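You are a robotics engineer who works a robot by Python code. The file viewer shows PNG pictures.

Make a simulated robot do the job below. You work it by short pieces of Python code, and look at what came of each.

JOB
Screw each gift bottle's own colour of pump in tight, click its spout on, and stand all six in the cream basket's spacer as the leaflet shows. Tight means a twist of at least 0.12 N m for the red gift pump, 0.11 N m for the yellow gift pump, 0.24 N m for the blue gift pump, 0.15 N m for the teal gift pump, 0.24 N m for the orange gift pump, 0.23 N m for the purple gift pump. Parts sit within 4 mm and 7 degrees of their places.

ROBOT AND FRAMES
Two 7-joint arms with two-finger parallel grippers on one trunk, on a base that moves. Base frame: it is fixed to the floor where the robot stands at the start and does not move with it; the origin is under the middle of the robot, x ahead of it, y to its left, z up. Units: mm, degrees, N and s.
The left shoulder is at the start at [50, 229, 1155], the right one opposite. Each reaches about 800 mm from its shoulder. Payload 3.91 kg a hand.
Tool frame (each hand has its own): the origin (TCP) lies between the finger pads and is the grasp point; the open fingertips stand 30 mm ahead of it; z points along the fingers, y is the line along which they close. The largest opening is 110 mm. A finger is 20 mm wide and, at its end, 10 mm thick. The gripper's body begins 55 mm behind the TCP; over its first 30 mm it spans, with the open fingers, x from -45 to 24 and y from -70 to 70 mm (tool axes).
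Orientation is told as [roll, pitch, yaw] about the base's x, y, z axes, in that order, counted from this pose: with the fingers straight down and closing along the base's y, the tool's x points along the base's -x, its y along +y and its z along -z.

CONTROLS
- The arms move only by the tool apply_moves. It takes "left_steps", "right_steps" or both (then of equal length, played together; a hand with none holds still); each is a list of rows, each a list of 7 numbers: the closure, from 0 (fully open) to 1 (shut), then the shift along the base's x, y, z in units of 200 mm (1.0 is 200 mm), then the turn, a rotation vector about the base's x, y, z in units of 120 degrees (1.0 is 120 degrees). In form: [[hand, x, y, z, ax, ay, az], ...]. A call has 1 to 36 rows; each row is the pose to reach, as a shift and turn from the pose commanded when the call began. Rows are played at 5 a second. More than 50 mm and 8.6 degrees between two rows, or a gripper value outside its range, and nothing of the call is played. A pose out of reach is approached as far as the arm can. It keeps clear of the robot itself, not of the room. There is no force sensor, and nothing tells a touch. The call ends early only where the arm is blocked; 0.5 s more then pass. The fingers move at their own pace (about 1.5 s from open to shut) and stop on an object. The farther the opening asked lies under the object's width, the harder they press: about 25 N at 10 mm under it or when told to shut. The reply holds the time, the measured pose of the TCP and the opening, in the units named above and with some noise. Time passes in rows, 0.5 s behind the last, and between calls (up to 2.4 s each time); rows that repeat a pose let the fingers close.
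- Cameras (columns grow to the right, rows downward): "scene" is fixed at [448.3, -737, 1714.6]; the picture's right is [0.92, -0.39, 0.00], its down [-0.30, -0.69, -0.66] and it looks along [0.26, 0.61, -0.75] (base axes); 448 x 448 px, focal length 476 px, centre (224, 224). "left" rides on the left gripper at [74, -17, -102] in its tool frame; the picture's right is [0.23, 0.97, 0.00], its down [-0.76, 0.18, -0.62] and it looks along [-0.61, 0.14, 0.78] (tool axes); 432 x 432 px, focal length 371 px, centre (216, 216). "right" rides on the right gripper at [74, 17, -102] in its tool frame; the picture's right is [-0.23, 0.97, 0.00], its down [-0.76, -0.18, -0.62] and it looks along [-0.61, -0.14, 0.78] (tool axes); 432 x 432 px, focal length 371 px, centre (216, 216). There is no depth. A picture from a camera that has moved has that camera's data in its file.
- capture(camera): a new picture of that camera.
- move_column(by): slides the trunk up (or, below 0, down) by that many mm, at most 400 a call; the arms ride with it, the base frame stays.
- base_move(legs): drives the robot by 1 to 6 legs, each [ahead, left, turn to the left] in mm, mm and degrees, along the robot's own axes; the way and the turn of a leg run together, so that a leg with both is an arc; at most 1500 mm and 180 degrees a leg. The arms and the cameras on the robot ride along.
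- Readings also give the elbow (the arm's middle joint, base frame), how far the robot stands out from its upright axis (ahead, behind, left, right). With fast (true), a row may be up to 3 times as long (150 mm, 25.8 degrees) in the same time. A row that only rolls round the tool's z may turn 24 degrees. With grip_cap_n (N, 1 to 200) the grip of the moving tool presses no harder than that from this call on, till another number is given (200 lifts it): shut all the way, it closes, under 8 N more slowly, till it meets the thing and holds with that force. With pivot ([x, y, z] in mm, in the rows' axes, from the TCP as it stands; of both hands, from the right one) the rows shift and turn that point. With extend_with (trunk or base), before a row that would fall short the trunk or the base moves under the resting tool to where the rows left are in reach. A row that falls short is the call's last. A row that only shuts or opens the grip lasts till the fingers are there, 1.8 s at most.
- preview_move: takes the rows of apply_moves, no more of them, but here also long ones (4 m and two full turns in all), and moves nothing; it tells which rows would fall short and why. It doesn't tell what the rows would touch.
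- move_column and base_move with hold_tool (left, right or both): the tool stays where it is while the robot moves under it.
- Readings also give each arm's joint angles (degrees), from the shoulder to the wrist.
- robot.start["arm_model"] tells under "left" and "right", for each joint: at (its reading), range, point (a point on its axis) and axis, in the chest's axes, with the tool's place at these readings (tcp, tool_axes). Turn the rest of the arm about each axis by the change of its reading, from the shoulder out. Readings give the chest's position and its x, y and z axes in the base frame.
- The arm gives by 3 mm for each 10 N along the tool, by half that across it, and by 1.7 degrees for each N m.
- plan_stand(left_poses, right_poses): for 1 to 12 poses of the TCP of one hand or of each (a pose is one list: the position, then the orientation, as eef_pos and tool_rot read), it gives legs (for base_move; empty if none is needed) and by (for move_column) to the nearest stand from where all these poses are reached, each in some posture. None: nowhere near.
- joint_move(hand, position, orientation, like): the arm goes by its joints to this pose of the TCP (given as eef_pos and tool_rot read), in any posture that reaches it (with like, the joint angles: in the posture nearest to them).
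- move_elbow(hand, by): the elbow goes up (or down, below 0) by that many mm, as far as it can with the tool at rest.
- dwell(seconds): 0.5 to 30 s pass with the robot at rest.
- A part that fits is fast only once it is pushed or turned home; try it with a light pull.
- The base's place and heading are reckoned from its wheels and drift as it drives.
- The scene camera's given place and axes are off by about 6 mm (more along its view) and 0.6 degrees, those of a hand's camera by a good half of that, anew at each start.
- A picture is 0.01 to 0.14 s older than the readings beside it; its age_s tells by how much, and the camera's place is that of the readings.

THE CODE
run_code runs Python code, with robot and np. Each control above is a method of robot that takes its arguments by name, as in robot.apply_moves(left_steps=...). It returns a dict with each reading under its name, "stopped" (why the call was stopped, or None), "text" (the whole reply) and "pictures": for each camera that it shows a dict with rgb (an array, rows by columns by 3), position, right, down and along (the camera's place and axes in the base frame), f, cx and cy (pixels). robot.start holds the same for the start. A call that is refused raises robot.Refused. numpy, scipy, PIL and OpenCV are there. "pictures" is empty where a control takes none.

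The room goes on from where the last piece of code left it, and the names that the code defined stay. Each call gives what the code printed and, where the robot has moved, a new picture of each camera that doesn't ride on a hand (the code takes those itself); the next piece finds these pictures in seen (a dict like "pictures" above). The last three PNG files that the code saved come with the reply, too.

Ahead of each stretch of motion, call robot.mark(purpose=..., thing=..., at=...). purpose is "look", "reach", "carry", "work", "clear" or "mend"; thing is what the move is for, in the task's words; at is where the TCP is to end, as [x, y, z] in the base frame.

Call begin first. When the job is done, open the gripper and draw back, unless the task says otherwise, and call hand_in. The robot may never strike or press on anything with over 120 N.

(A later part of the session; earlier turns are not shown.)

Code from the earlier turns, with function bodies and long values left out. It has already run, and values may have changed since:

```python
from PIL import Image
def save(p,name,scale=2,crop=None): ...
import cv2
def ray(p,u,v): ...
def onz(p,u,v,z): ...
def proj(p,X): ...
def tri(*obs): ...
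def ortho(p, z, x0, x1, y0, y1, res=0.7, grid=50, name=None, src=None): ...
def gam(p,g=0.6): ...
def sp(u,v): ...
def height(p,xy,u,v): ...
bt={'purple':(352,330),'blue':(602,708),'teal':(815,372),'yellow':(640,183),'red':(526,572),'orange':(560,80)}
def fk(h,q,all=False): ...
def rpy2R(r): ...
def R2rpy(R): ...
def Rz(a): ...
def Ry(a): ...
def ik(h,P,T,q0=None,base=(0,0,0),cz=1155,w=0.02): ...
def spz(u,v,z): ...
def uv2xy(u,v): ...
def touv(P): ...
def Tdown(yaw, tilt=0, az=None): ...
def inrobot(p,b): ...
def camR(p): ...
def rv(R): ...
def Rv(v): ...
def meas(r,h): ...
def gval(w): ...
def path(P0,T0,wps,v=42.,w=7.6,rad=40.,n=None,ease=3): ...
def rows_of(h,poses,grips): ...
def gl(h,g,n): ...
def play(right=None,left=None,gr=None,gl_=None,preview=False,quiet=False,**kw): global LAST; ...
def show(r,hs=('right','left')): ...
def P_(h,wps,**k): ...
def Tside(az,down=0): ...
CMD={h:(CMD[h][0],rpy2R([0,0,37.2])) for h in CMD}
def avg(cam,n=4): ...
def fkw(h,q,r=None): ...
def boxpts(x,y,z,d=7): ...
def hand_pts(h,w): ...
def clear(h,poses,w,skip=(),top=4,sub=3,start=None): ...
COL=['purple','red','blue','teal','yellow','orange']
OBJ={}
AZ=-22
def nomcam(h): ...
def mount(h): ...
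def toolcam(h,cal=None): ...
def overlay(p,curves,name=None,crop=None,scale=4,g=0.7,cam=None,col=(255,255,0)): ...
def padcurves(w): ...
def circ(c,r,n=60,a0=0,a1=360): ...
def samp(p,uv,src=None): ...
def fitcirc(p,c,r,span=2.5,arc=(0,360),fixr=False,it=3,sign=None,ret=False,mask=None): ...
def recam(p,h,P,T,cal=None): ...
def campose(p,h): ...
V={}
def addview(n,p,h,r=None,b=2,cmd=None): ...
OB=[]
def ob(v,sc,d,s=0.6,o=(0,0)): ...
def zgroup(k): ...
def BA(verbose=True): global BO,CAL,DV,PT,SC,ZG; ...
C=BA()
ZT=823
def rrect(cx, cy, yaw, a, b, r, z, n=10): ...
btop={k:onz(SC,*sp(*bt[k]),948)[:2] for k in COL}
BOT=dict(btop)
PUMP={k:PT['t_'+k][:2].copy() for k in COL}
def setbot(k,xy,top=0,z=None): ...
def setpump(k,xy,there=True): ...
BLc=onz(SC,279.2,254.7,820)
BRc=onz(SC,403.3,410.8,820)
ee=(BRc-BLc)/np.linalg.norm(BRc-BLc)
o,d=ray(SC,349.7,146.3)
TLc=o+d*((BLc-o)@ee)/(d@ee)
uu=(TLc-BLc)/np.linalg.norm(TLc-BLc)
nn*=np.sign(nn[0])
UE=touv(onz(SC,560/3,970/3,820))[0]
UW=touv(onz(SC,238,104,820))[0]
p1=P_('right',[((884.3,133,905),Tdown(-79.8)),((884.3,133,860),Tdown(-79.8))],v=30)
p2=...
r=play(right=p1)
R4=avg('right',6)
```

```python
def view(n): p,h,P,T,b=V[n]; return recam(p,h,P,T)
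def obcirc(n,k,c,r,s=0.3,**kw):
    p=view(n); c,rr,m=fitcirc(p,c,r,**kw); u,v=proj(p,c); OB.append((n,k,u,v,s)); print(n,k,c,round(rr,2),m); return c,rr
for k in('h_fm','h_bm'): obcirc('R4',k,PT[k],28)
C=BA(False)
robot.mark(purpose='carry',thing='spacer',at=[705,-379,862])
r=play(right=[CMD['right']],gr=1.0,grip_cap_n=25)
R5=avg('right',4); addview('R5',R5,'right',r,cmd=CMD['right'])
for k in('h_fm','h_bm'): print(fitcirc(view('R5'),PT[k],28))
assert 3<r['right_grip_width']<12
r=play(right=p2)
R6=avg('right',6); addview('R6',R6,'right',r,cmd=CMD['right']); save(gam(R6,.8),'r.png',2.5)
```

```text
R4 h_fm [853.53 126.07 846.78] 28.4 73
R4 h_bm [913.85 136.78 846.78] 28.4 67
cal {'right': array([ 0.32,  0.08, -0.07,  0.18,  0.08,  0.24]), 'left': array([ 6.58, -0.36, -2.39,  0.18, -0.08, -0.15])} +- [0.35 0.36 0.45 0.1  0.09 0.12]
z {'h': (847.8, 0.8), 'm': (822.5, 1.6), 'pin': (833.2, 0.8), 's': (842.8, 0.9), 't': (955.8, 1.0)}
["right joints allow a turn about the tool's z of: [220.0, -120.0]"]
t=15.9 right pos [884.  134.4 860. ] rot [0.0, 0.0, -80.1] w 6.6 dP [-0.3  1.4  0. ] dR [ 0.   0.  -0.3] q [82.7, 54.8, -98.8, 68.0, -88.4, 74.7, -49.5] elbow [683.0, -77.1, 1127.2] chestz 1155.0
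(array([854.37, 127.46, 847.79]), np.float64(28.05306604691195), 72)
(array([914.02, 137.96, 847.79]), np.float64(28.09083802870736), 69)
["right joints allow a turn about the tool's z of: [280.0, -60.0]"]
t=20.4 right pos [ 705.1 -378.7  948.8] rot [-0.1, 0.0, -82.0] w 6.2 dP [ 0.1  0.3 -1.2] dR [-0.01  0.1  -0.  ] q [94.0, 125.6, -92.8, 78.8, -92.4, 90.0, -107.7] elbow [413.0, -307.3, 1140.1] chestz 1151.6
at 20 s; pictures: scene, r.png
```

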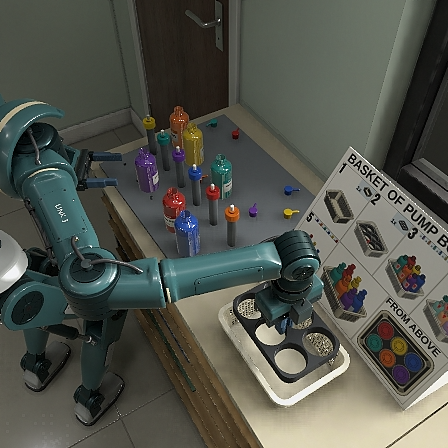

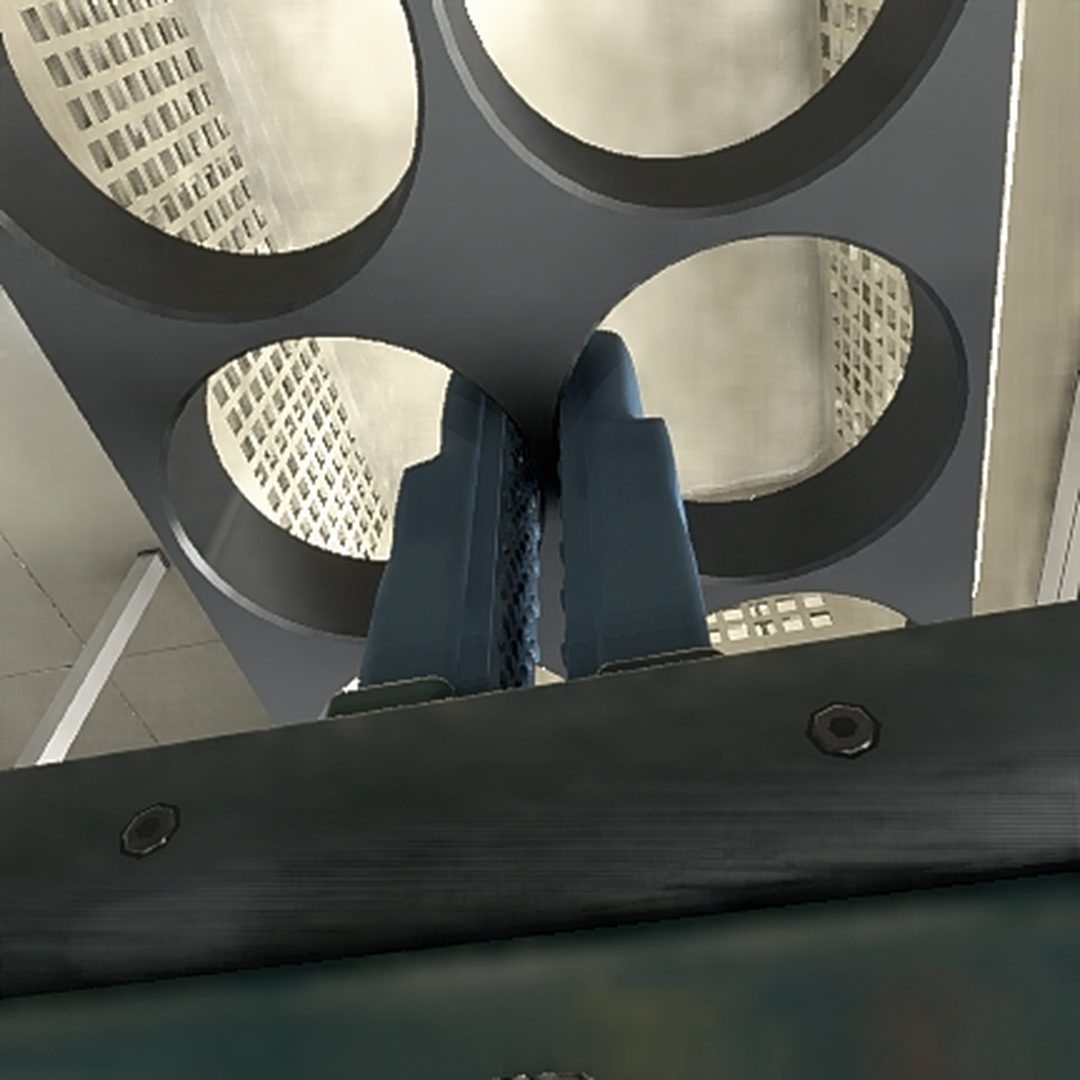

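```python
p=view('R6'); zt=p['P'][2]-12.2
hs=[]
for s in(-1,1):
    c,rr,m=fitcirc(p,[705+s*30.6*np.cos(.14),-379+s*30.6*np.sin(.14),zt],28); print(c,rr,m); hs.append(c)
d=hs[1]-hs[0]; print('centre',np.mean(hs,0),'yaw',np.degrees(np.arctan2(d[1],d[0])),np.linalg.norm(d))
ortho(p,823,600,800,-520,-300,0.2,20,name='a.png')
Sn=dict(SC); q=avg('scene',4); Sn['rgb']=q['rgb']; Sn['f32']=q['f32']
overlay(Sn,[rrect(705,-378.7,8,84,117,27,885),rrect(705,-378.7,8,73.5,106.5,17,885),rrect(705,-378.7,8,63,94,14,zt)],'b.png',(205,265,365,415),7,1.0,col=(255,0,0))
```

```text
[ 675.58 -383.85  936.86] 28.202891216579584 69
[ 735.63 -375.49  936.86] 28.138305922657274 47
centre [ 705.6  -379.67  936.86] yaw 7.91952769718626 60.63201130317951
at 20 s; pictures: a.png, b.png
```

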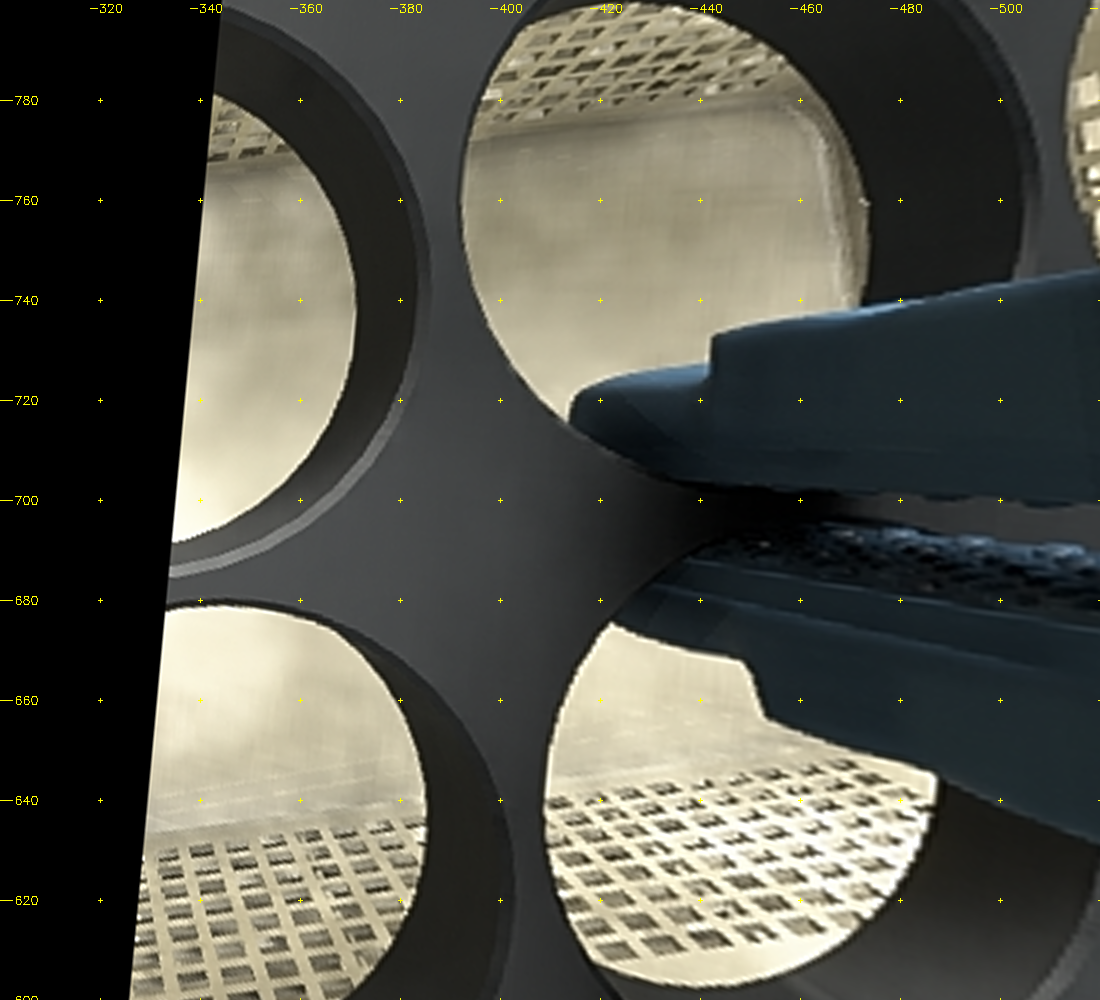

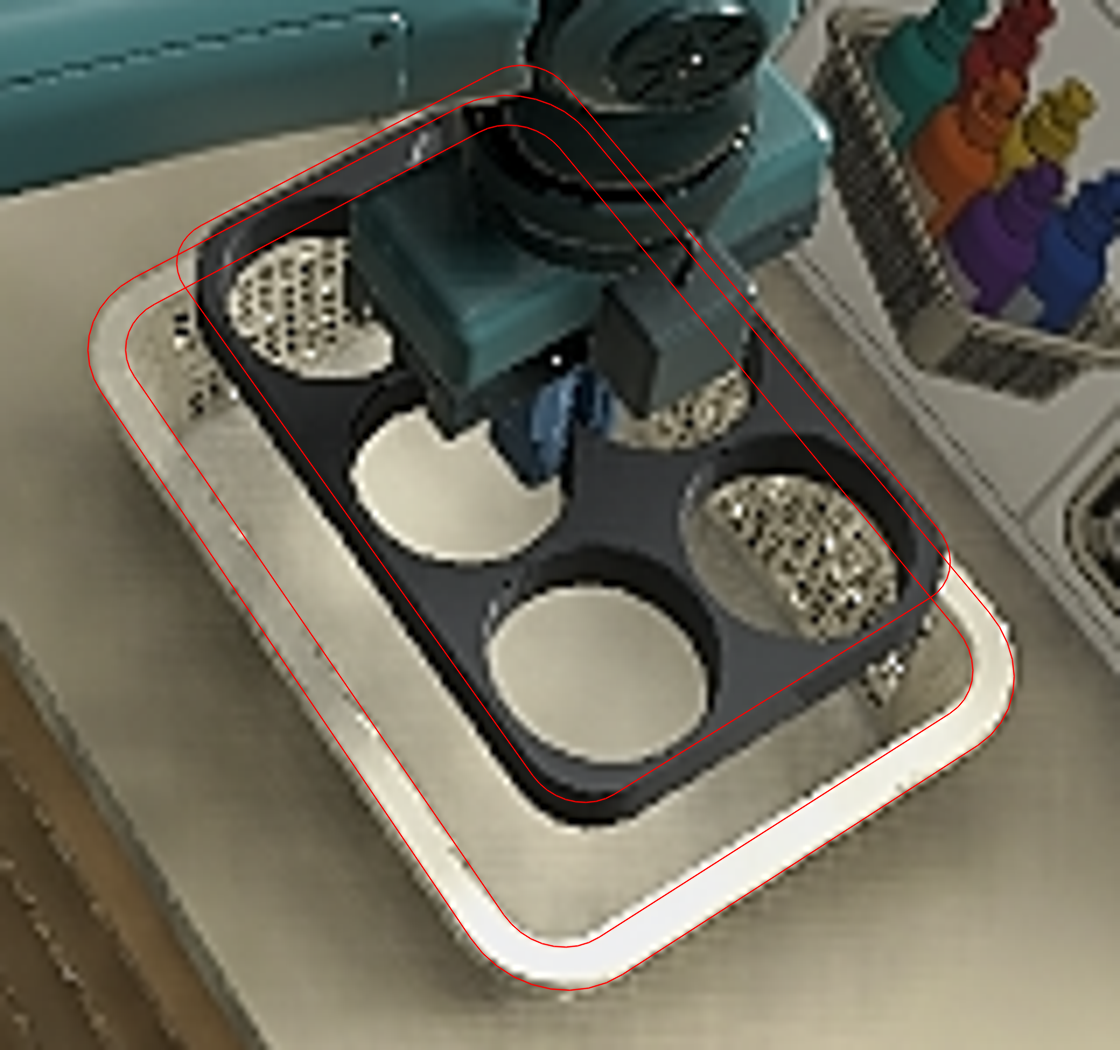

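```python
dv=Rz(8)@np.array([-1,2.7,0]); Pb=CMD['right'][0]+dv
r=play(right=P_('right',[((Pb[0],Pb[1],897.5),Tdown(-82))],v=25))
R7=avg('right',6); addview('R7',R7,'right',r,cmd=CMD['right']); p=view('R7')
q=avg('scene',4); Sn['rgb']=q['rgb']; Sn['f32']=q['f32']
ortho(Sn,885,590,830,-520,-240,0.25,20,name='a.png'); save(gam(R7,.9),'r.png',2)
```

```text
["right joints allow a turn about the tool's z of: [280.0, -60.0]"]
t=21.5 right pos [ 705.8 -376.1  898.2] rot [-0.1, 0.0, -82.0] w 6.2 dP [2.17 0.37 0.7 ] dR [-0.01  0.1  -0.  ] q [98.3, 125.4, -103.2, 78.0, -93.5, 82.8, -107.5] elbow [417.2, -307.9, 1124.3] chestz 1154.9
at 22 s; pictures: scene, a.png, r.png
```

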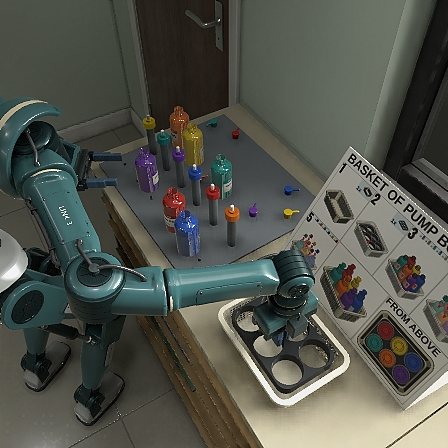

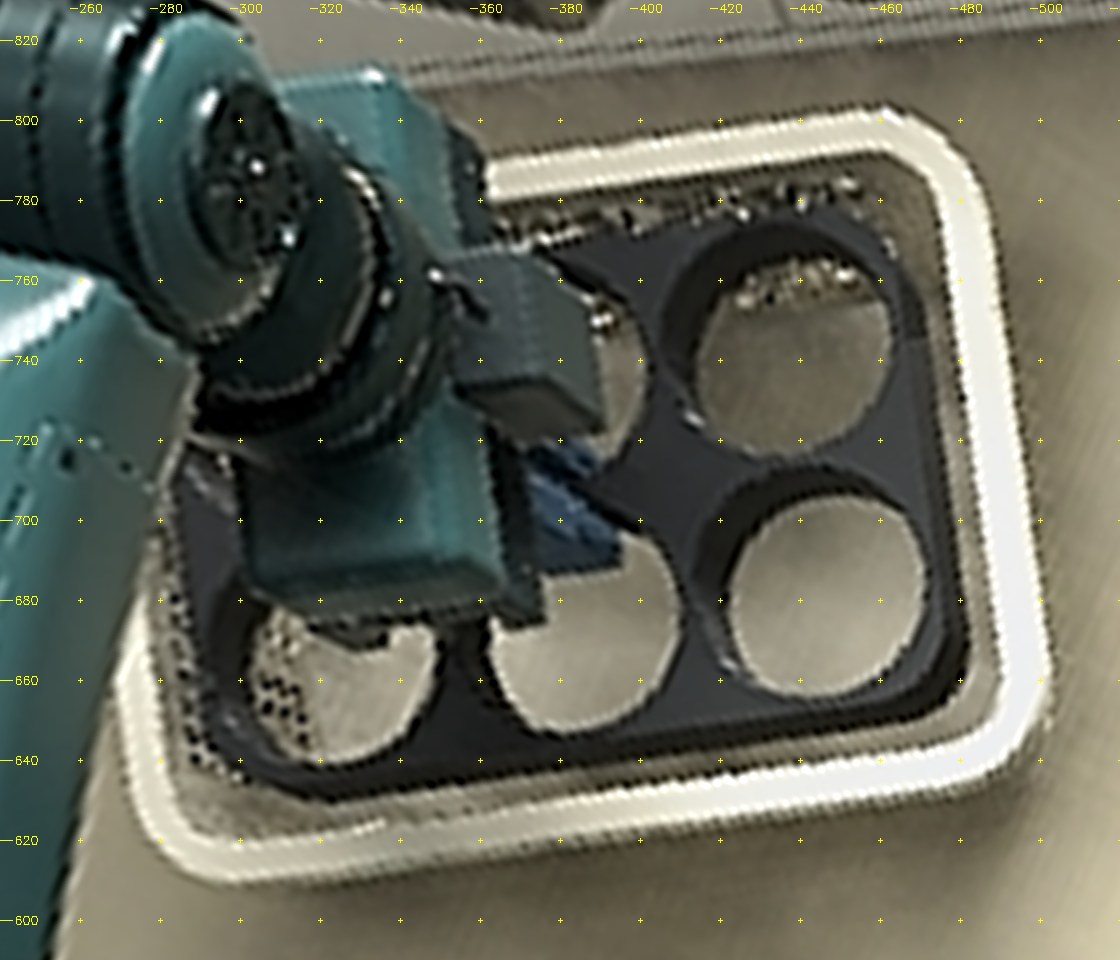

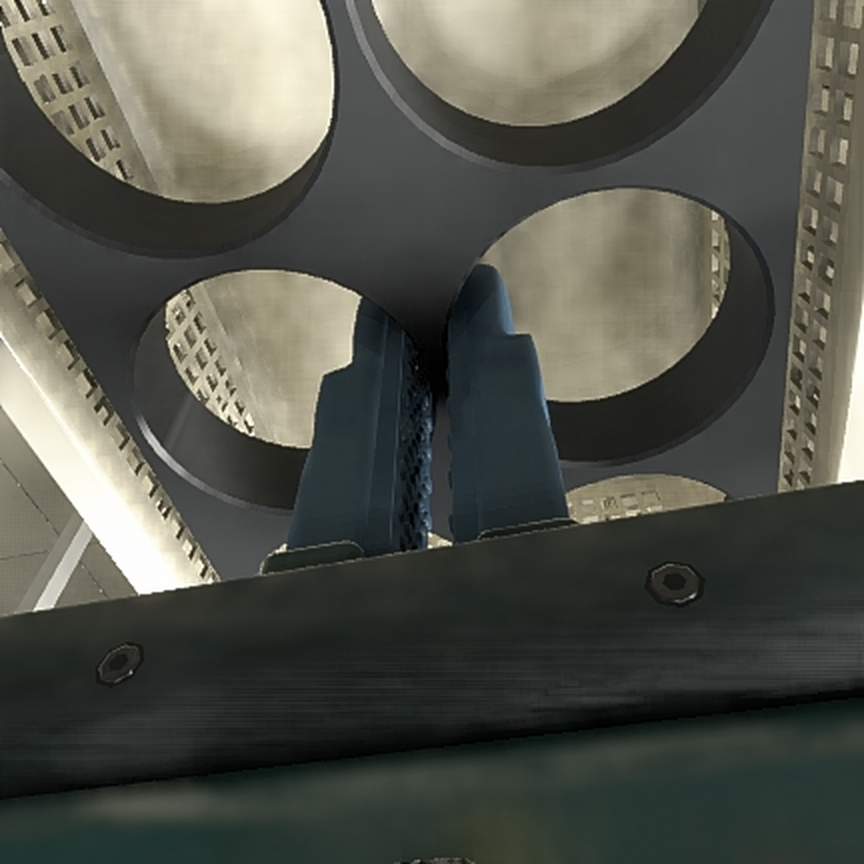

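```python
Pb=CMD['right'][0]+[-0.7,-0.3,0]
r=play(right=P_('right',[((Pb[0],Pb[1],860.5),Tdown(-82))],v=12))
R8=avg('right',4); addview('R8',R8,'right',r,cmd=CMD['right']); p=view('R8')
tc=toolcam('right'); 
for n in('R7','R8'):
    pp=view(n); z=pp['P'][2]-12.2
    print(n,pp['P'],[ (lambda o:(o[0]-pp['P'],round(o[1],2)))(fitcirc(pp,[pp['P'][0]+s*30.3,pp['P'][1]+s*4.2,z],28)) for s in(-1,1)])
```

```text
["right joints allow a turn about the tool's z of: [280.0, -60.0]"]
t=23.1 right pos [ 703.3 -376.   859.6] rot [-0.1, 0.0, -82.0] w 6.2 dP [ 0.37  0.77 -0.9 ] dR [-0.01  0.1  -0.  ] q [101.1, 124.8, -110.3, 76.2, -93.6, 77.8, -108.1] elbow [421.0, -304.8, 1113.7] chestz 1153.0
R7 [ 704.2  -376.25  897.91] [(array([-29.44,  -5.5 , -12.2 ]), np.float64(28.18)), (array([ 30.62,   2.87, -12.2 ]), np.float64(28.14))]
R8 [ 703.46 -376.63  859.66] [(array([-29.5 ,  -5.51, -12.2 ]), np.float64(28.15)), (array([ 30.6 ,   2.83, -12.2 ]), np.float64(28.13))]
at 23 s; pictures: scene
```

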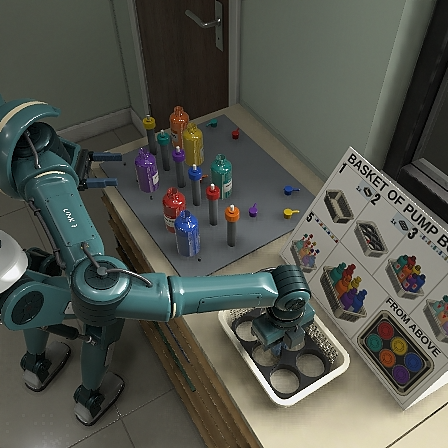

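```python
P0,T0=CMD['right']; Pd=P0+[0,0,-2]
robot.mark(purpose='clear',thing='spacer',at=[703,-377,1000])
rows=[(Pd,T0)]*5; gs=[1,1]+[gval(34)]*3
up=path(Pd,T0,[((Pd[0],Pd[1]+15,1010),Tdown(-82))] ,v=40)
up=path(Pd,T0,[((Pd[0],Pd[1],900),T0),((Pd[0]-4,Pd[1]+45,1010),T0)],v=40,rad=30)
r=play(right=rows+up,gr=gs)
R9=avg('right',6); addview('R9',R9,'right',r,cmd=CMD['right']); p=view('R9'); save(gam(R9,.9),'r.png',2)
S3=avg('scene',6); Sn['rgb']=S3['rgb']; Sn['f32']=S3['f32']
ortho(p,847,590,830,-520,-240,0.25,20,name='a.png')
```

```text
["right joints allow a turn about the tool's z of: [270.0, -70.0]"]
t=26.2 right pos [ 698.6 -331.8 1009.8] rot [-0.1, -0.1, -82.0] w 34.3 dP [-0.33 -0.03 -0.2 ] dR [-0.11  0.09 -0.  ] q [91.4, 127.3, -82.0, 89.9, -90.9, 99.1, -98.4] elbow [403.1, -307.7, 1153.1] chestz 1154.5
at 26 s; pictures: scene, r.png, a.png
```

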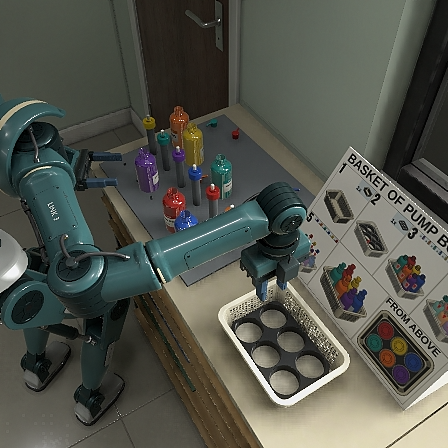

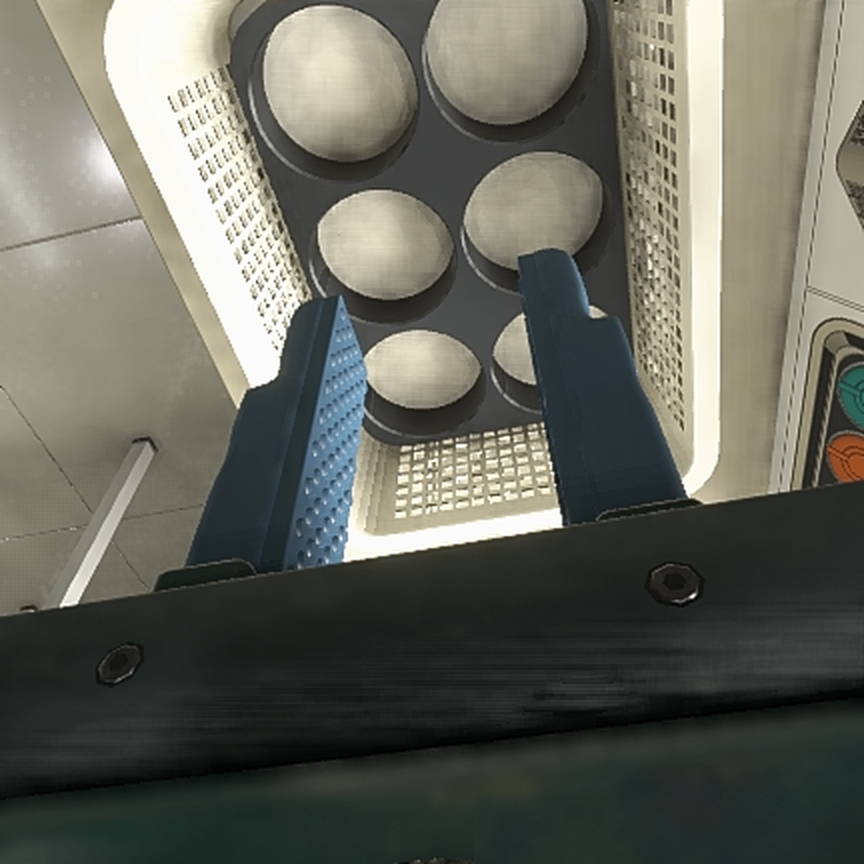

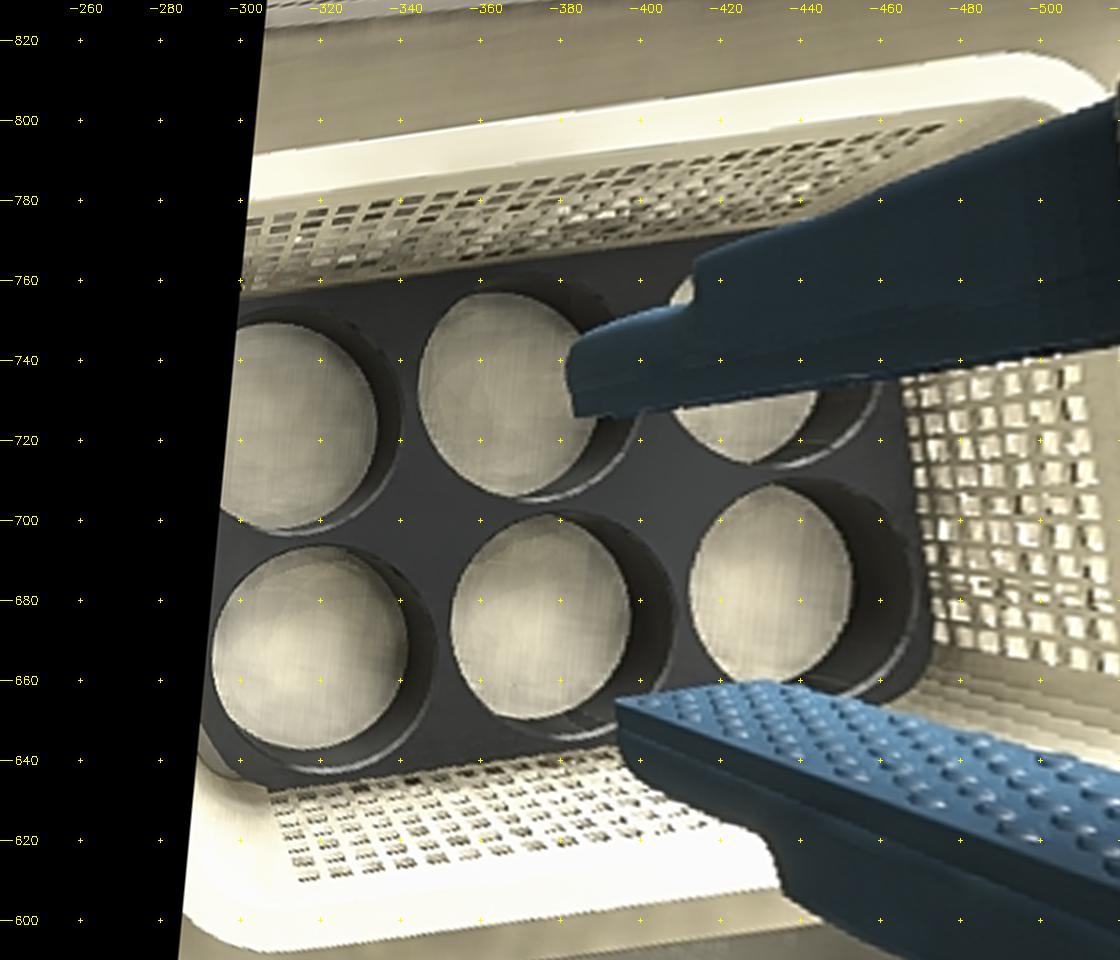

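```python
def obpt(n,k,u,v,s=0.6): OB.append((n,k,u,v,s))
HC=np.array([703.8,-377.3]); HY=7.9; PITCH=60.7
HOLE={k:HC+(Rz(HY)@[a*PITCH/2,b*PITCH,0])[:2] for k,(a,b) in dict(red=(1,1),yellow=(1,0),blue=(1,-1),teal=(-1,1),orange=(-1,0),purple=(-1,-1)).items()}
for k in('teal','orange','purple','red','yellow'): print(k,HOLE[k],fitcirc(view('R9'),[*HOLE[k],847],28.1,span=1.5))
def botcurves(xy,z=None,zs=((0,27),(92,27),(106,12),(125,11))):
    z=ZT if z is None else z
    return [circ([*xy,z+a],r) for a,r in zs]
overlay(view('L3'),botcurves(BOT['purple'])+botcurves(BOT['red'])+[circ([*PUMP[k],z],16) for k in('blue','red') for z in(922,940)],'a.png',(140,0,432,230),5,0.8)
overlay(C['R1'],botcurves(BOT['blue'])+botcurves(BOT['red']),'b.png',(140,25,310,145),8,0.8)
overlay(view('R2'),sum([botcurves(BOT[k]) for k in('purple','yellow','orange','teal')],[]),'c.png',(25,0,320,230),5,0.8)
```

```text
teal [ 665.4  -321.35] (array([ 665.39, -321.37,  847.  ]), np.float64(28.437312044343294), 75)
orange [ 673.74 -381.47] (array([ 673.75, -381.26,  847.  ]), np.float64(28.54865608374157), 72)
purple [ 682.08 -441.6 ] (array([ 682.13, -441.2 ,  847.  ]), np.float64(28.63835428039806), 70)
red [ 725.52 -313.  ] (array([ 725.46, -312.04,  847.  ]), np.float64(28.207328115143767), 49)
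yellow [ 733.86 -373.13] (array([ 733.23, -372.1 ,  847.  ]), np.float64(27.684694912397834), 60)
at 26 s; pictures: a.png, b.png, c.png
```

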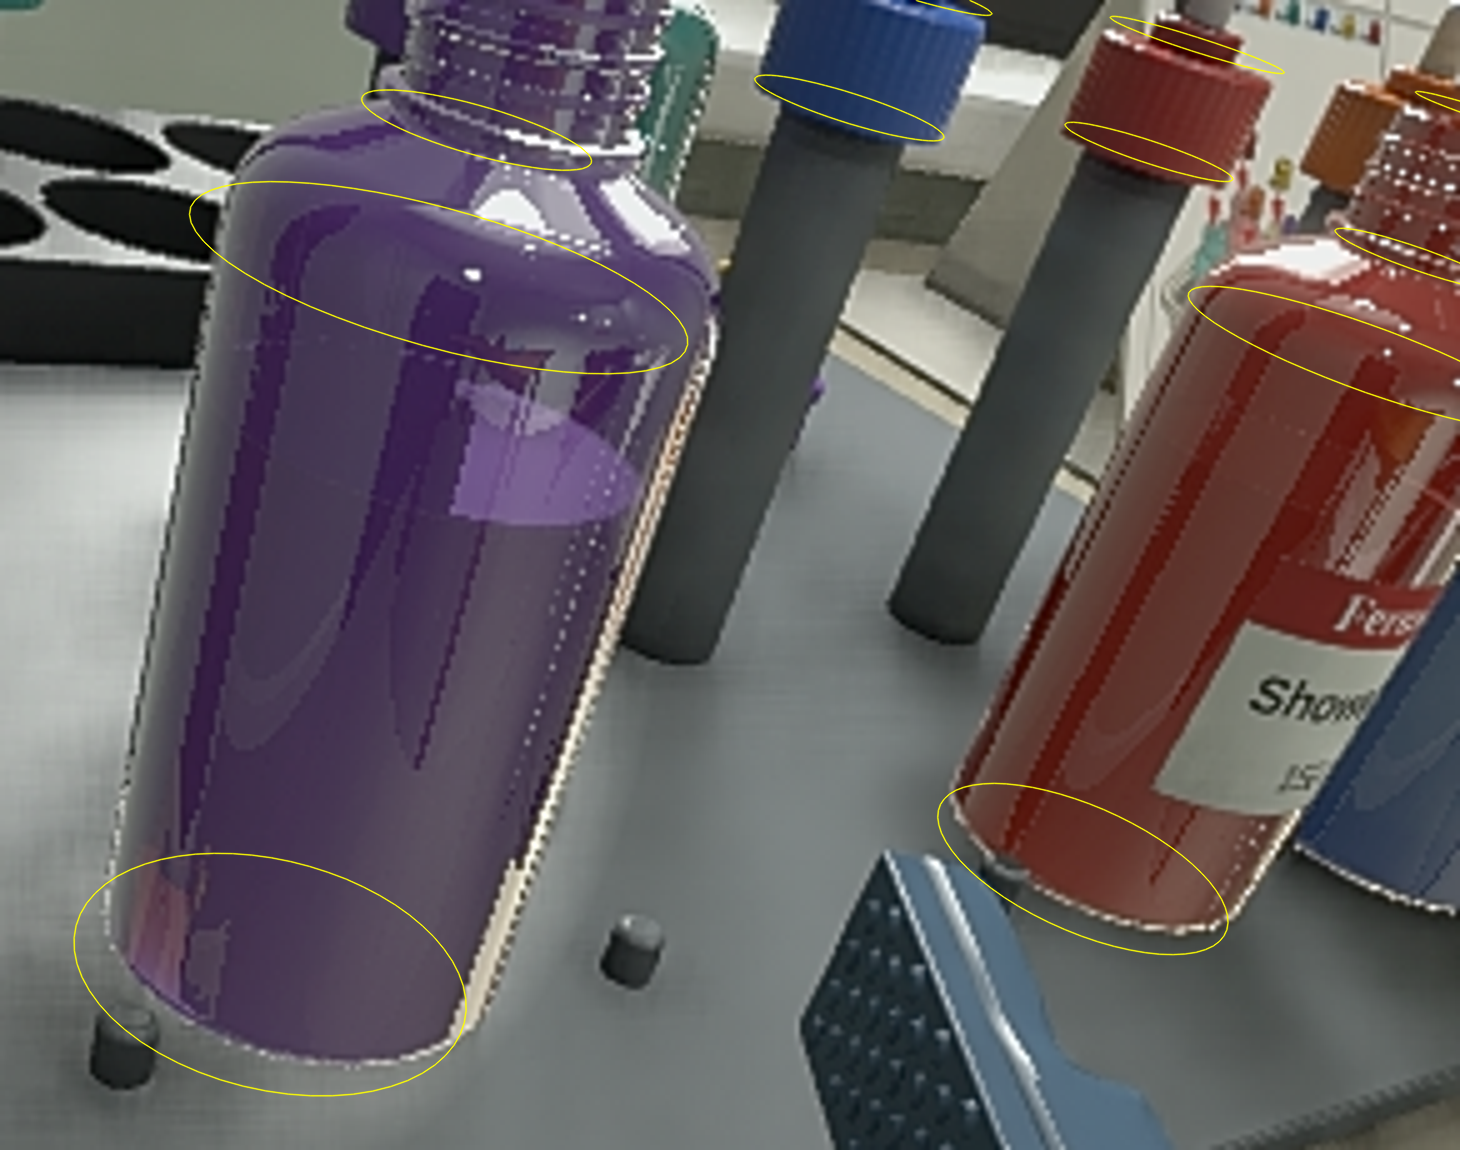

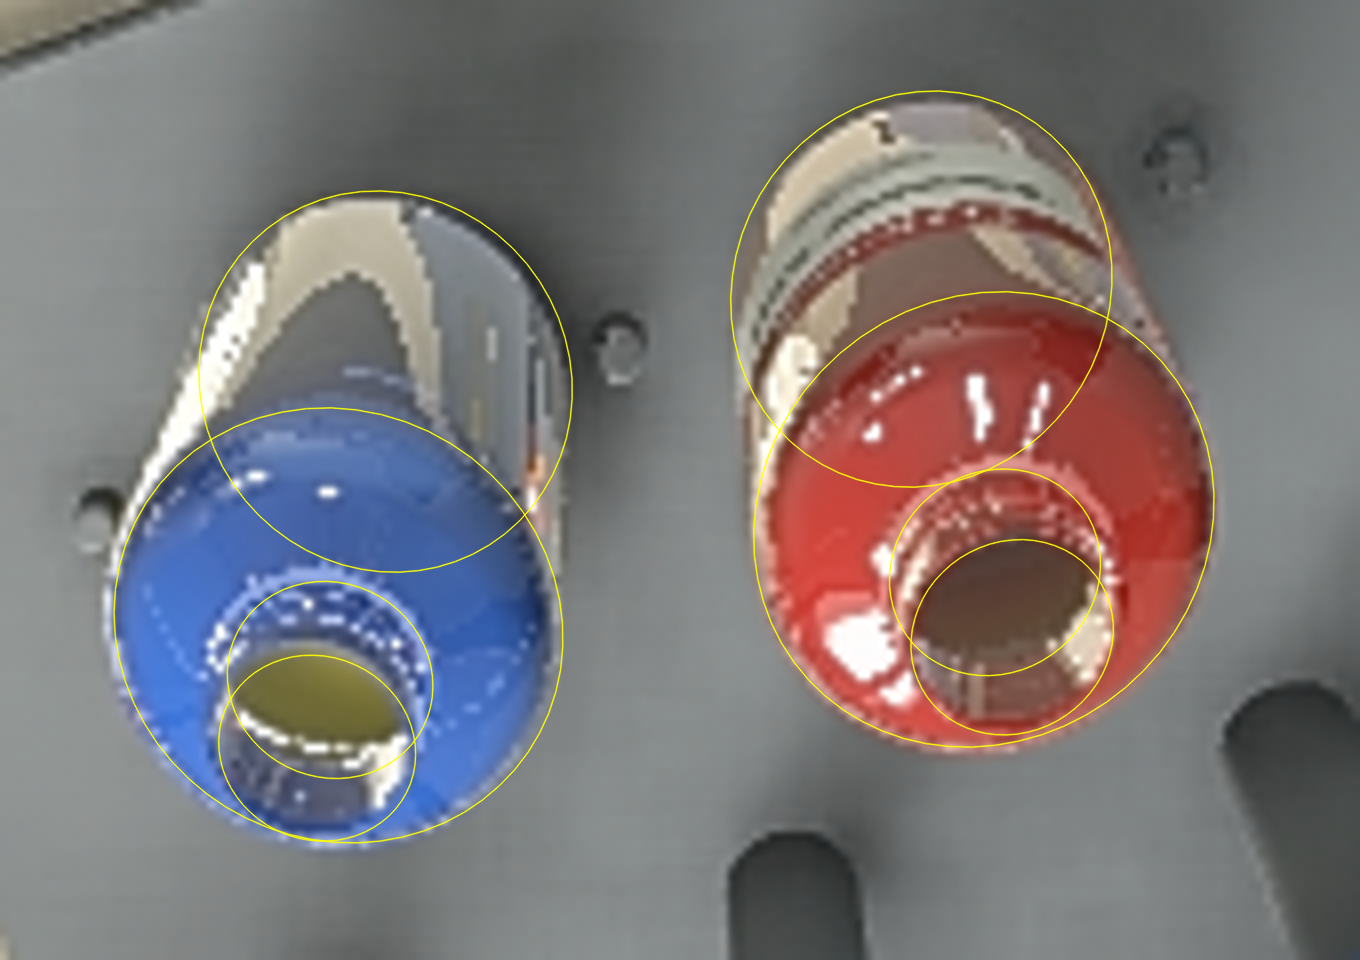

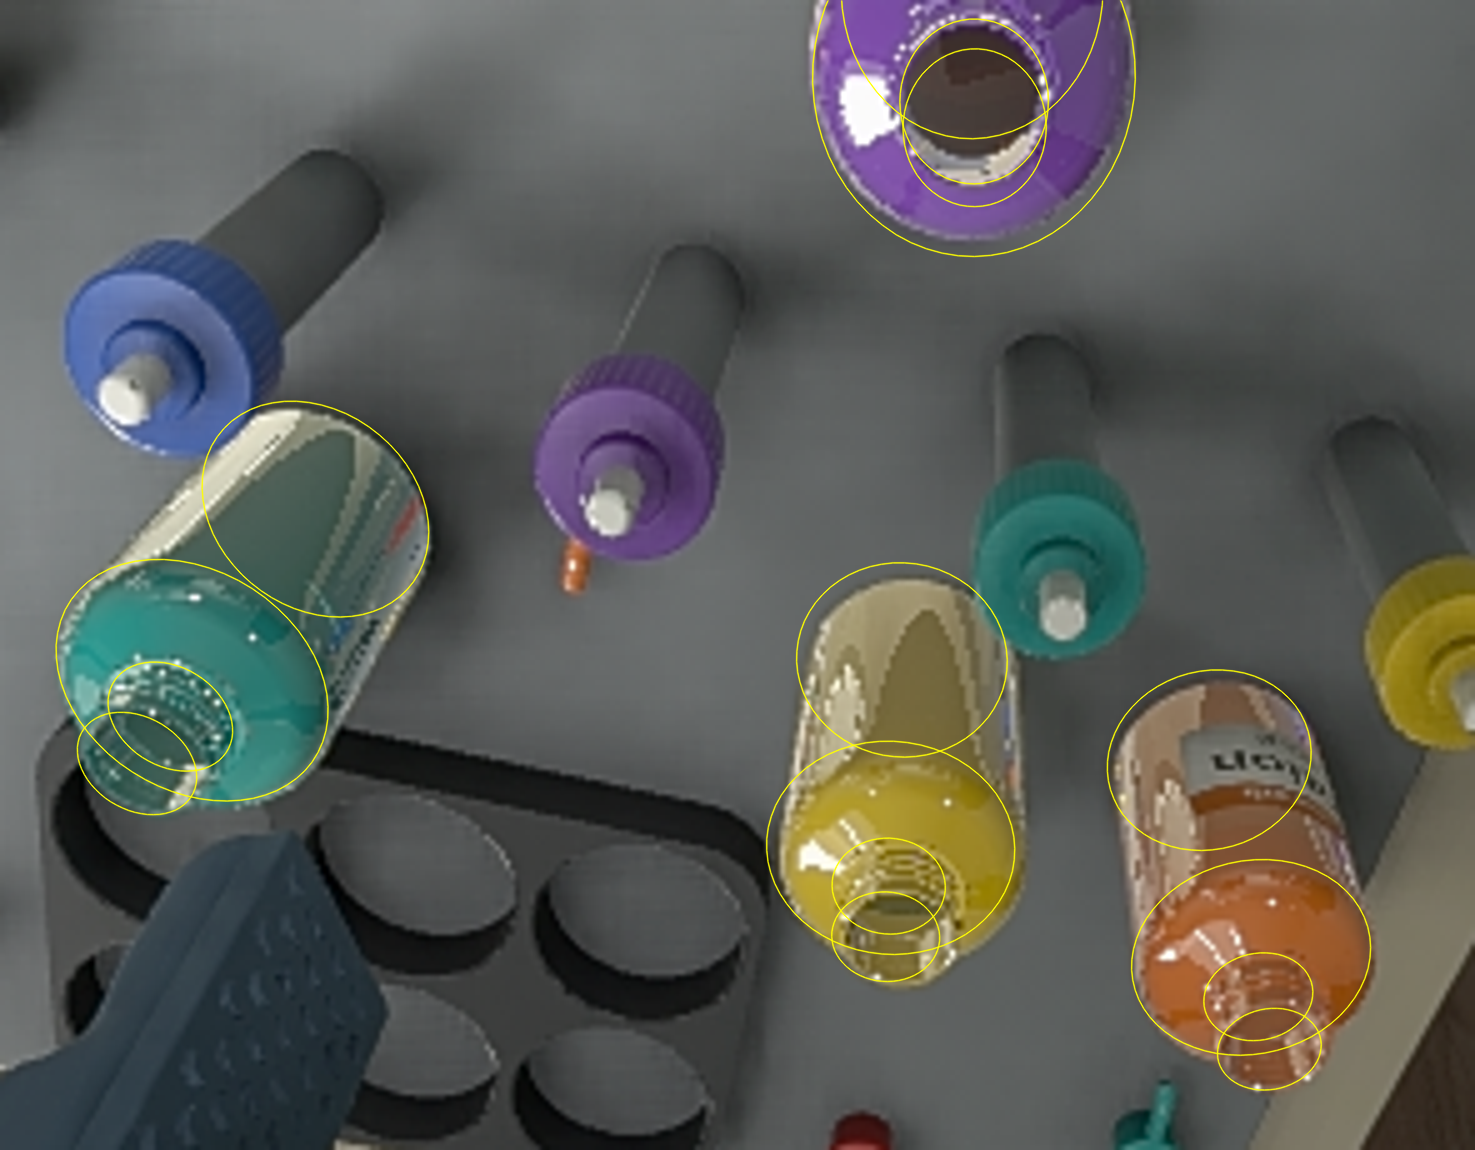

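```python
BOT['purple']=np.array([606.8,179.5]); setbot('purple',BOT['purple'])
ZH=895; AH=10
PH=np.r_[BOT['purple'],ZH]-AH*Rz(AZ)[:,0]
pr=P_('right',[((690,-100,1025),Tdown(-15)),((*PUMP['purple'],1012),Tdown(60))],rad=60); n=len(pr); print(n)
pl=P_('left',[(PH-40*Rz(AZ)[:,0],Tside(AZ)),(PH,Tside(AZ))],v=16)
clear('right',pr,48); clear('left',pl,84); play(right=pr,left=pl,preview=True)
robot.mark(purpose='reach',thing='purple gift pump',at=[*PUMP['purple'],952])
r=play(right=pr,left=pl,gr=gval(48))
R10=avg('right',6); addview('R10',R10,'right',r,cmd=CMD['right']); L10=avg('left',6); addview('L10',L10,'left',r,cmd=CMD['left'])
overlay(view('R10'),[circ([*PUMP[k],936],15.3) for k in COL]+[circ([*PUMP[k],956],3.7) for k in COL],'r.png',None,2.5,0.8)
overlay(view('L10'),botcurves(BOT['purple'],zs=((0,27),(72,27),(92,27),(107,12),(123,11.5))),'l.png',None,2.5,0.8)
```

```text
21
right clear: [('p_blue', (27.3, 'finger', 17)), ('p_purple', (27.4, 'finger', 18)), ('p_red', (31.6, 'finger', 14)), ('p_orange', (39.2, 'finger', 8))]
left clear: [('b_purple', (14.5, 'finger', 7)), ('table', (18.0, 'body', 1)), ('p_teal', (18.5, 'finger', 7)), ('p_yellow', (63.4, 'finger', 7))]
every row is in reach
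["left joints allow a turn about the tool's z of: [130.0, -110.0]", "right joints allow a turn about the tool's z of: [320.0, -20.0]"]
t=30.8 right pos [ 686.8  149.3 1011.8] rot [-0.1, 0.2, 60.1] w 48.3 dP [-0.16  1.12 -0.2 ] dR [-0.22  0.01  0.1 ] q [89.1, 69.1, -79.8, 119.7, -85.7, 98.5, -152.0] elbow [656.2, -146.4, 1157.4] chestz 1154.9
t=30.8 left pos [597.7 182.4 894.7] rot [-125.5, 89.9, 32.3] w 83.8 dP [ 0.17 -0.85 -0.3 ] dR [ 0.05 -0.08 -0.2 ] q [39.9, 7.7, -94.8, 100.2, -52.5, -36.1, -88.2] elbow [248.9, 502.3, 917.0] chestz 1154.9
at 31 s; pictures: scene, r.png, l.png
```

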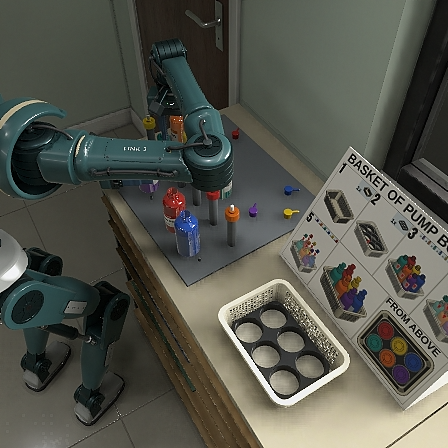

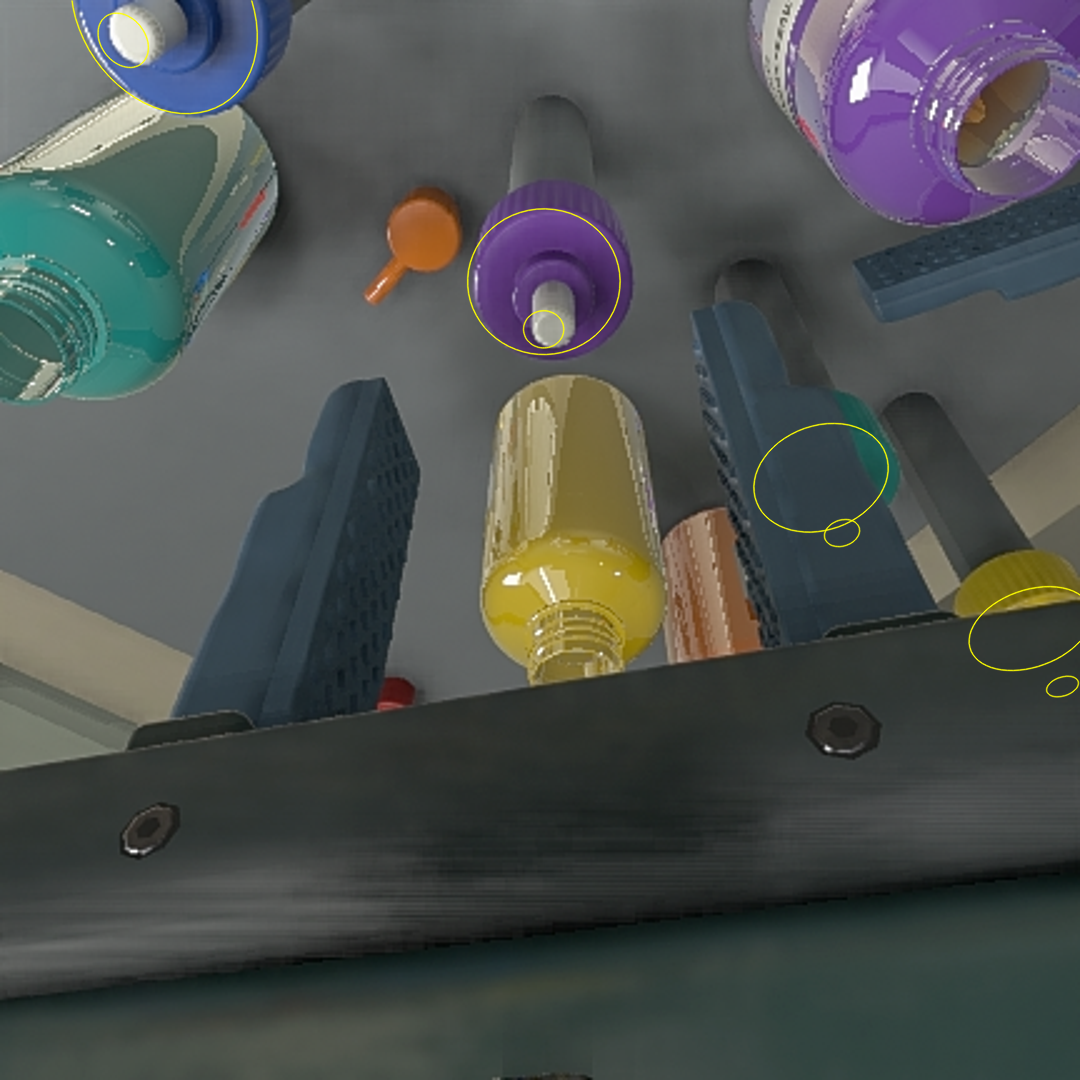

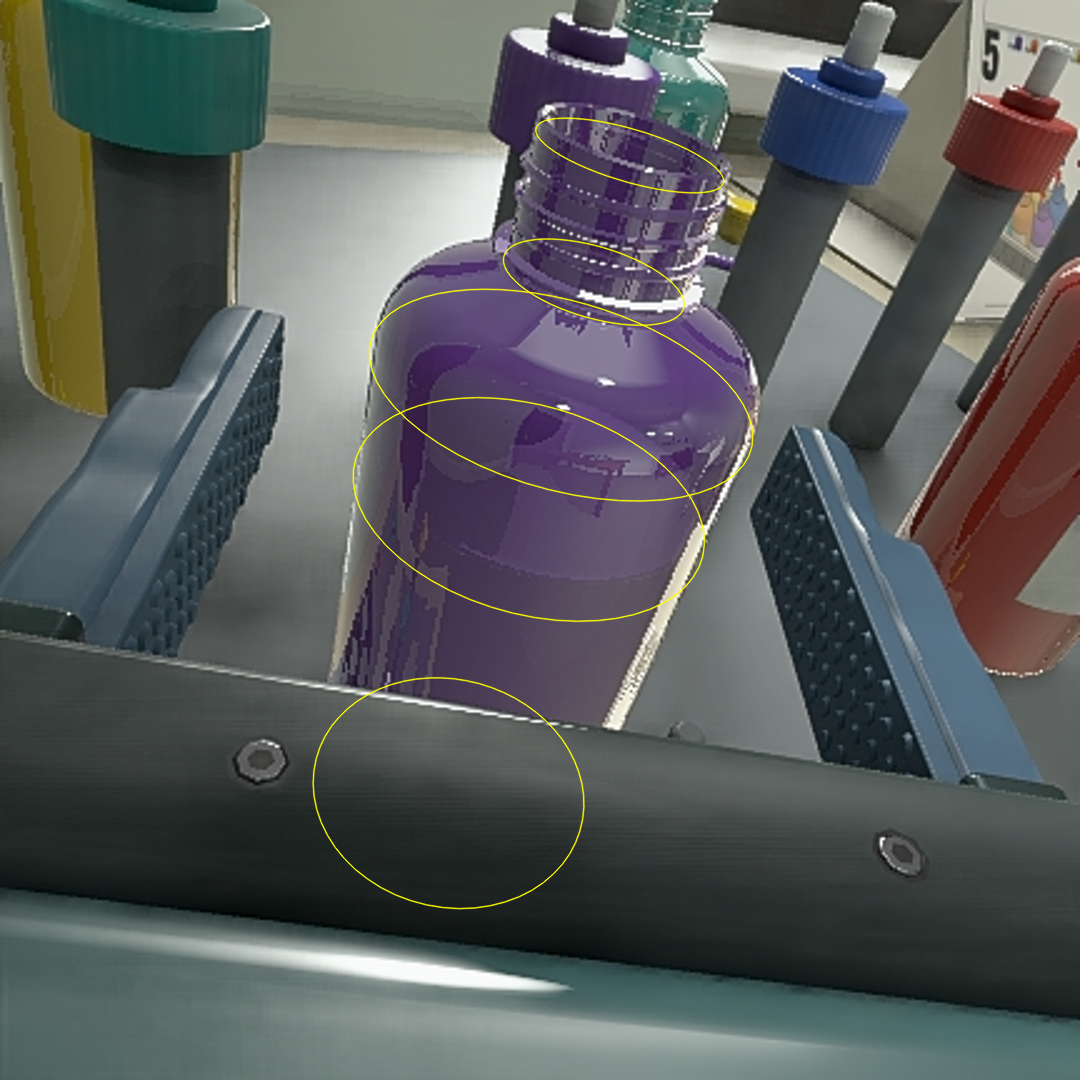

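```python
obpt('L10','t_blue',877/2.5,8/2.5); obpt('L10','t_red',1054/2.5,47/2.5)
obpt('R10','t_purple',551/2.5,330/2.5); obpt('R10','t_blue',131/2.5,35/2.5)
obcirc('R10','s_orange',PT['s_orange'],10.5,span=2)
for n,k in(('R10','purple'),('R2','purple'),('R2','teal'),('R2','blue'),('R2','yellow')):
    p=view(n); a=np.degrees(np.arctan2(*(PUMP[k]-p['position'][:2])[::-1]))
    print(n,k,fitcirc(p,[*PUMP[k],936],15.5,span=2,arc=(a-100,a+100)))
C=BA(); PUMP={k:PT['t_'+k][:2].copy() for k in COL}
def unwrap(p,xy,r,z0,z1,res=0.25,a0=0,a1=360):
    a=np.radians(np.arange(a0,a1,0.5)); z=np.arange(z1,z0,-res)
    X=np.stack([xy[0]+r*np.cos(a)[None]+0*z[:,None],xy[1]+r*np.sin(a)[None]+0*z[:,None],z[:,None]+0*a[None]],-1)
    uv=proj(p,X); im=samp(p,uv); N=np.stack([np.cos(a),np.sin(a)],1)
    vis=((p['position'][:2]-X[...,:2])*N[None]).sum(-1)>0; vis&=(uv.min(-1)>0)&(uv.max(-1)<p['rgb'].shape[0])
    im=(255*(np.clip(im,0,255)/255)**0.7*vis[...,None]).astype(np.uint8)
    for t in range(int(np.ceil(a0/10))*10,int(a1),10):
        c=int((t-a0)*2); cv2.line(im,(c,0),(c,8 if t%30 else 14),(255,255,0),1)
        if t%30==0: cv2.putText(im,str(t%360),(c-10,26),0,0.4,(255,255,0),1)
    return im
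def sideview(p,xy,z0,z1,half=35,res=0.08,name=None,grid=5):
    d=np.array(xy[:2])-p['position'][:2]; d/=np.linalg.norm(d); e=np.array([d[1],-d[0]])
    s=np.arange(-half,half,res); z=np.arange(z1,z0,-res)
    X=np.stack([xy[0]+e[0]*s[None]+0*z[:,None],xy[1]+e[1]*s[None]+0*z[:,None],z[:,None]+0*s[None]],-1)
    im=(255*(np.clip(samp(p,proj(p,X)),0,255)/255)**0.75).astype(np.uint8).copy()
    for t in np.arange(np.ceil(z0/grid)*grid,z1,grid):
        r_=int(round((z1-t)/res)); cv2.putText(im,str(int(t)),(0,r_+4),0,0.4,(255,255,0),1)
        for u in np.arange(-half//grid*grid,half,grid): cv2.drawMarker(im,(int(round((u+half)/res)),r_),(255,255,0) if u else (255,0,0),cv2.MARKER_CROSS,7,1)
    if name: Image.fromarray(im).save(name)
    return im
sideview(view('L10'),BOT['purple'],875,955,name='a.png')
ortho(view('R10'),946,580,640,150,210,0.07,5,name='b.png')
sideview(view('L10'),PUMP['blue'],905,962,25,name='c.png');
```

```text
R10 s_orange [730.04 141.65 842.78] 10.61 82
R10 purple (array([686.07, 150.36, 936.  ]), np.float64(15.65752977890447), 89)
R2 purple (array([687.57, 148.57, 936.  ]), np.float64(15.776750380490519), 82)
R2 teal (array([673.5 , 228.15, 936.  ]), np.float64(15.548250429017896), 75)
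R2 blue (array([700.97,  69.42, 936.  ]), np.float64(16.037349593430662), 65)
R2 yellow (array([659.17, 306.62, 936.  ]), np.float64(16.20218259445727), 77)
cal {'right': array([ 0.35, -0.1 , -0.14,  0.16,  0.1 ,  0.18]), 'left': array([ 6.5 , -0.42, -2.66,  0.18, -0.02, -0.21])} +- [0.34 0.35 0.43 0.1  0.09 0.11]
z {'h': (847.8, 0.8), 'm': (822.9, 1.5), 'pin': (833.5, 0.8), 's': (842.9, 0.8), 't': (956.3, 0.6)}
scene [-0.51  0.16 -2.13  0.14  0.43  0.66] base [-1.28 -2.16 -0.53  0.44 -0.32 -0.49]
finger res [ 1.2 -0.3  0.3  0.1 -1.8  0.   1.1  0.3 -0.2  1.6  0.4 -0.3  0.  -0.4  0.4 -0.1  0.  -1.2 -0.4  0.6 -0.1  0.3 -0.   0.8  0.1 -1.3 -0.6 -0.3]
h_bl [903.14 198.85 847.79]
h_bm [913.5  138.29 847.79]
h_br [924.39  78.08 847.79]
h_fl [842.7  188.27 847.79]
h_fm [853.87 127.58 847.79]
h_fr [864.71  67.29 847.79]
mFL [916.51 398.37 822.86]
mNL [504.91 322.69 822.86]
mNR [ 591.37 -156.88  822.86]
pin1 [570.25 288.29 833.55]
pin2 [584.69 210.87 833.55]
pin3 [598.79 131.95 833.55]
pin4 [612.77  53.15 833.55]
pin5 [627.27 -24.47 833.55]
pin6 [ 641.45 -103.75  833.55]
s_blue [931.56   8.25 842.88]
s_orange [730.76 141.54 842.88]
s_purple [815.85 -24.13 842.88]
s_red [899.97 274.59 842.88]
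s_teal [863.38 351.83 842.88]
s_yellow [892.64 -63.02 842.88]
t_blue [700.65  69.82 956.33]
t_orange [730.42 -87.48 956.33]
t_purple [686.77 148.75 956.33]
t_red [715.75  -8.43 956.33]
t_teal [672.4  226.72 956.33]
t_yellow [658.69 305.51 956.33]
at 31 s; pictures: a.png, b.png, c.png
```

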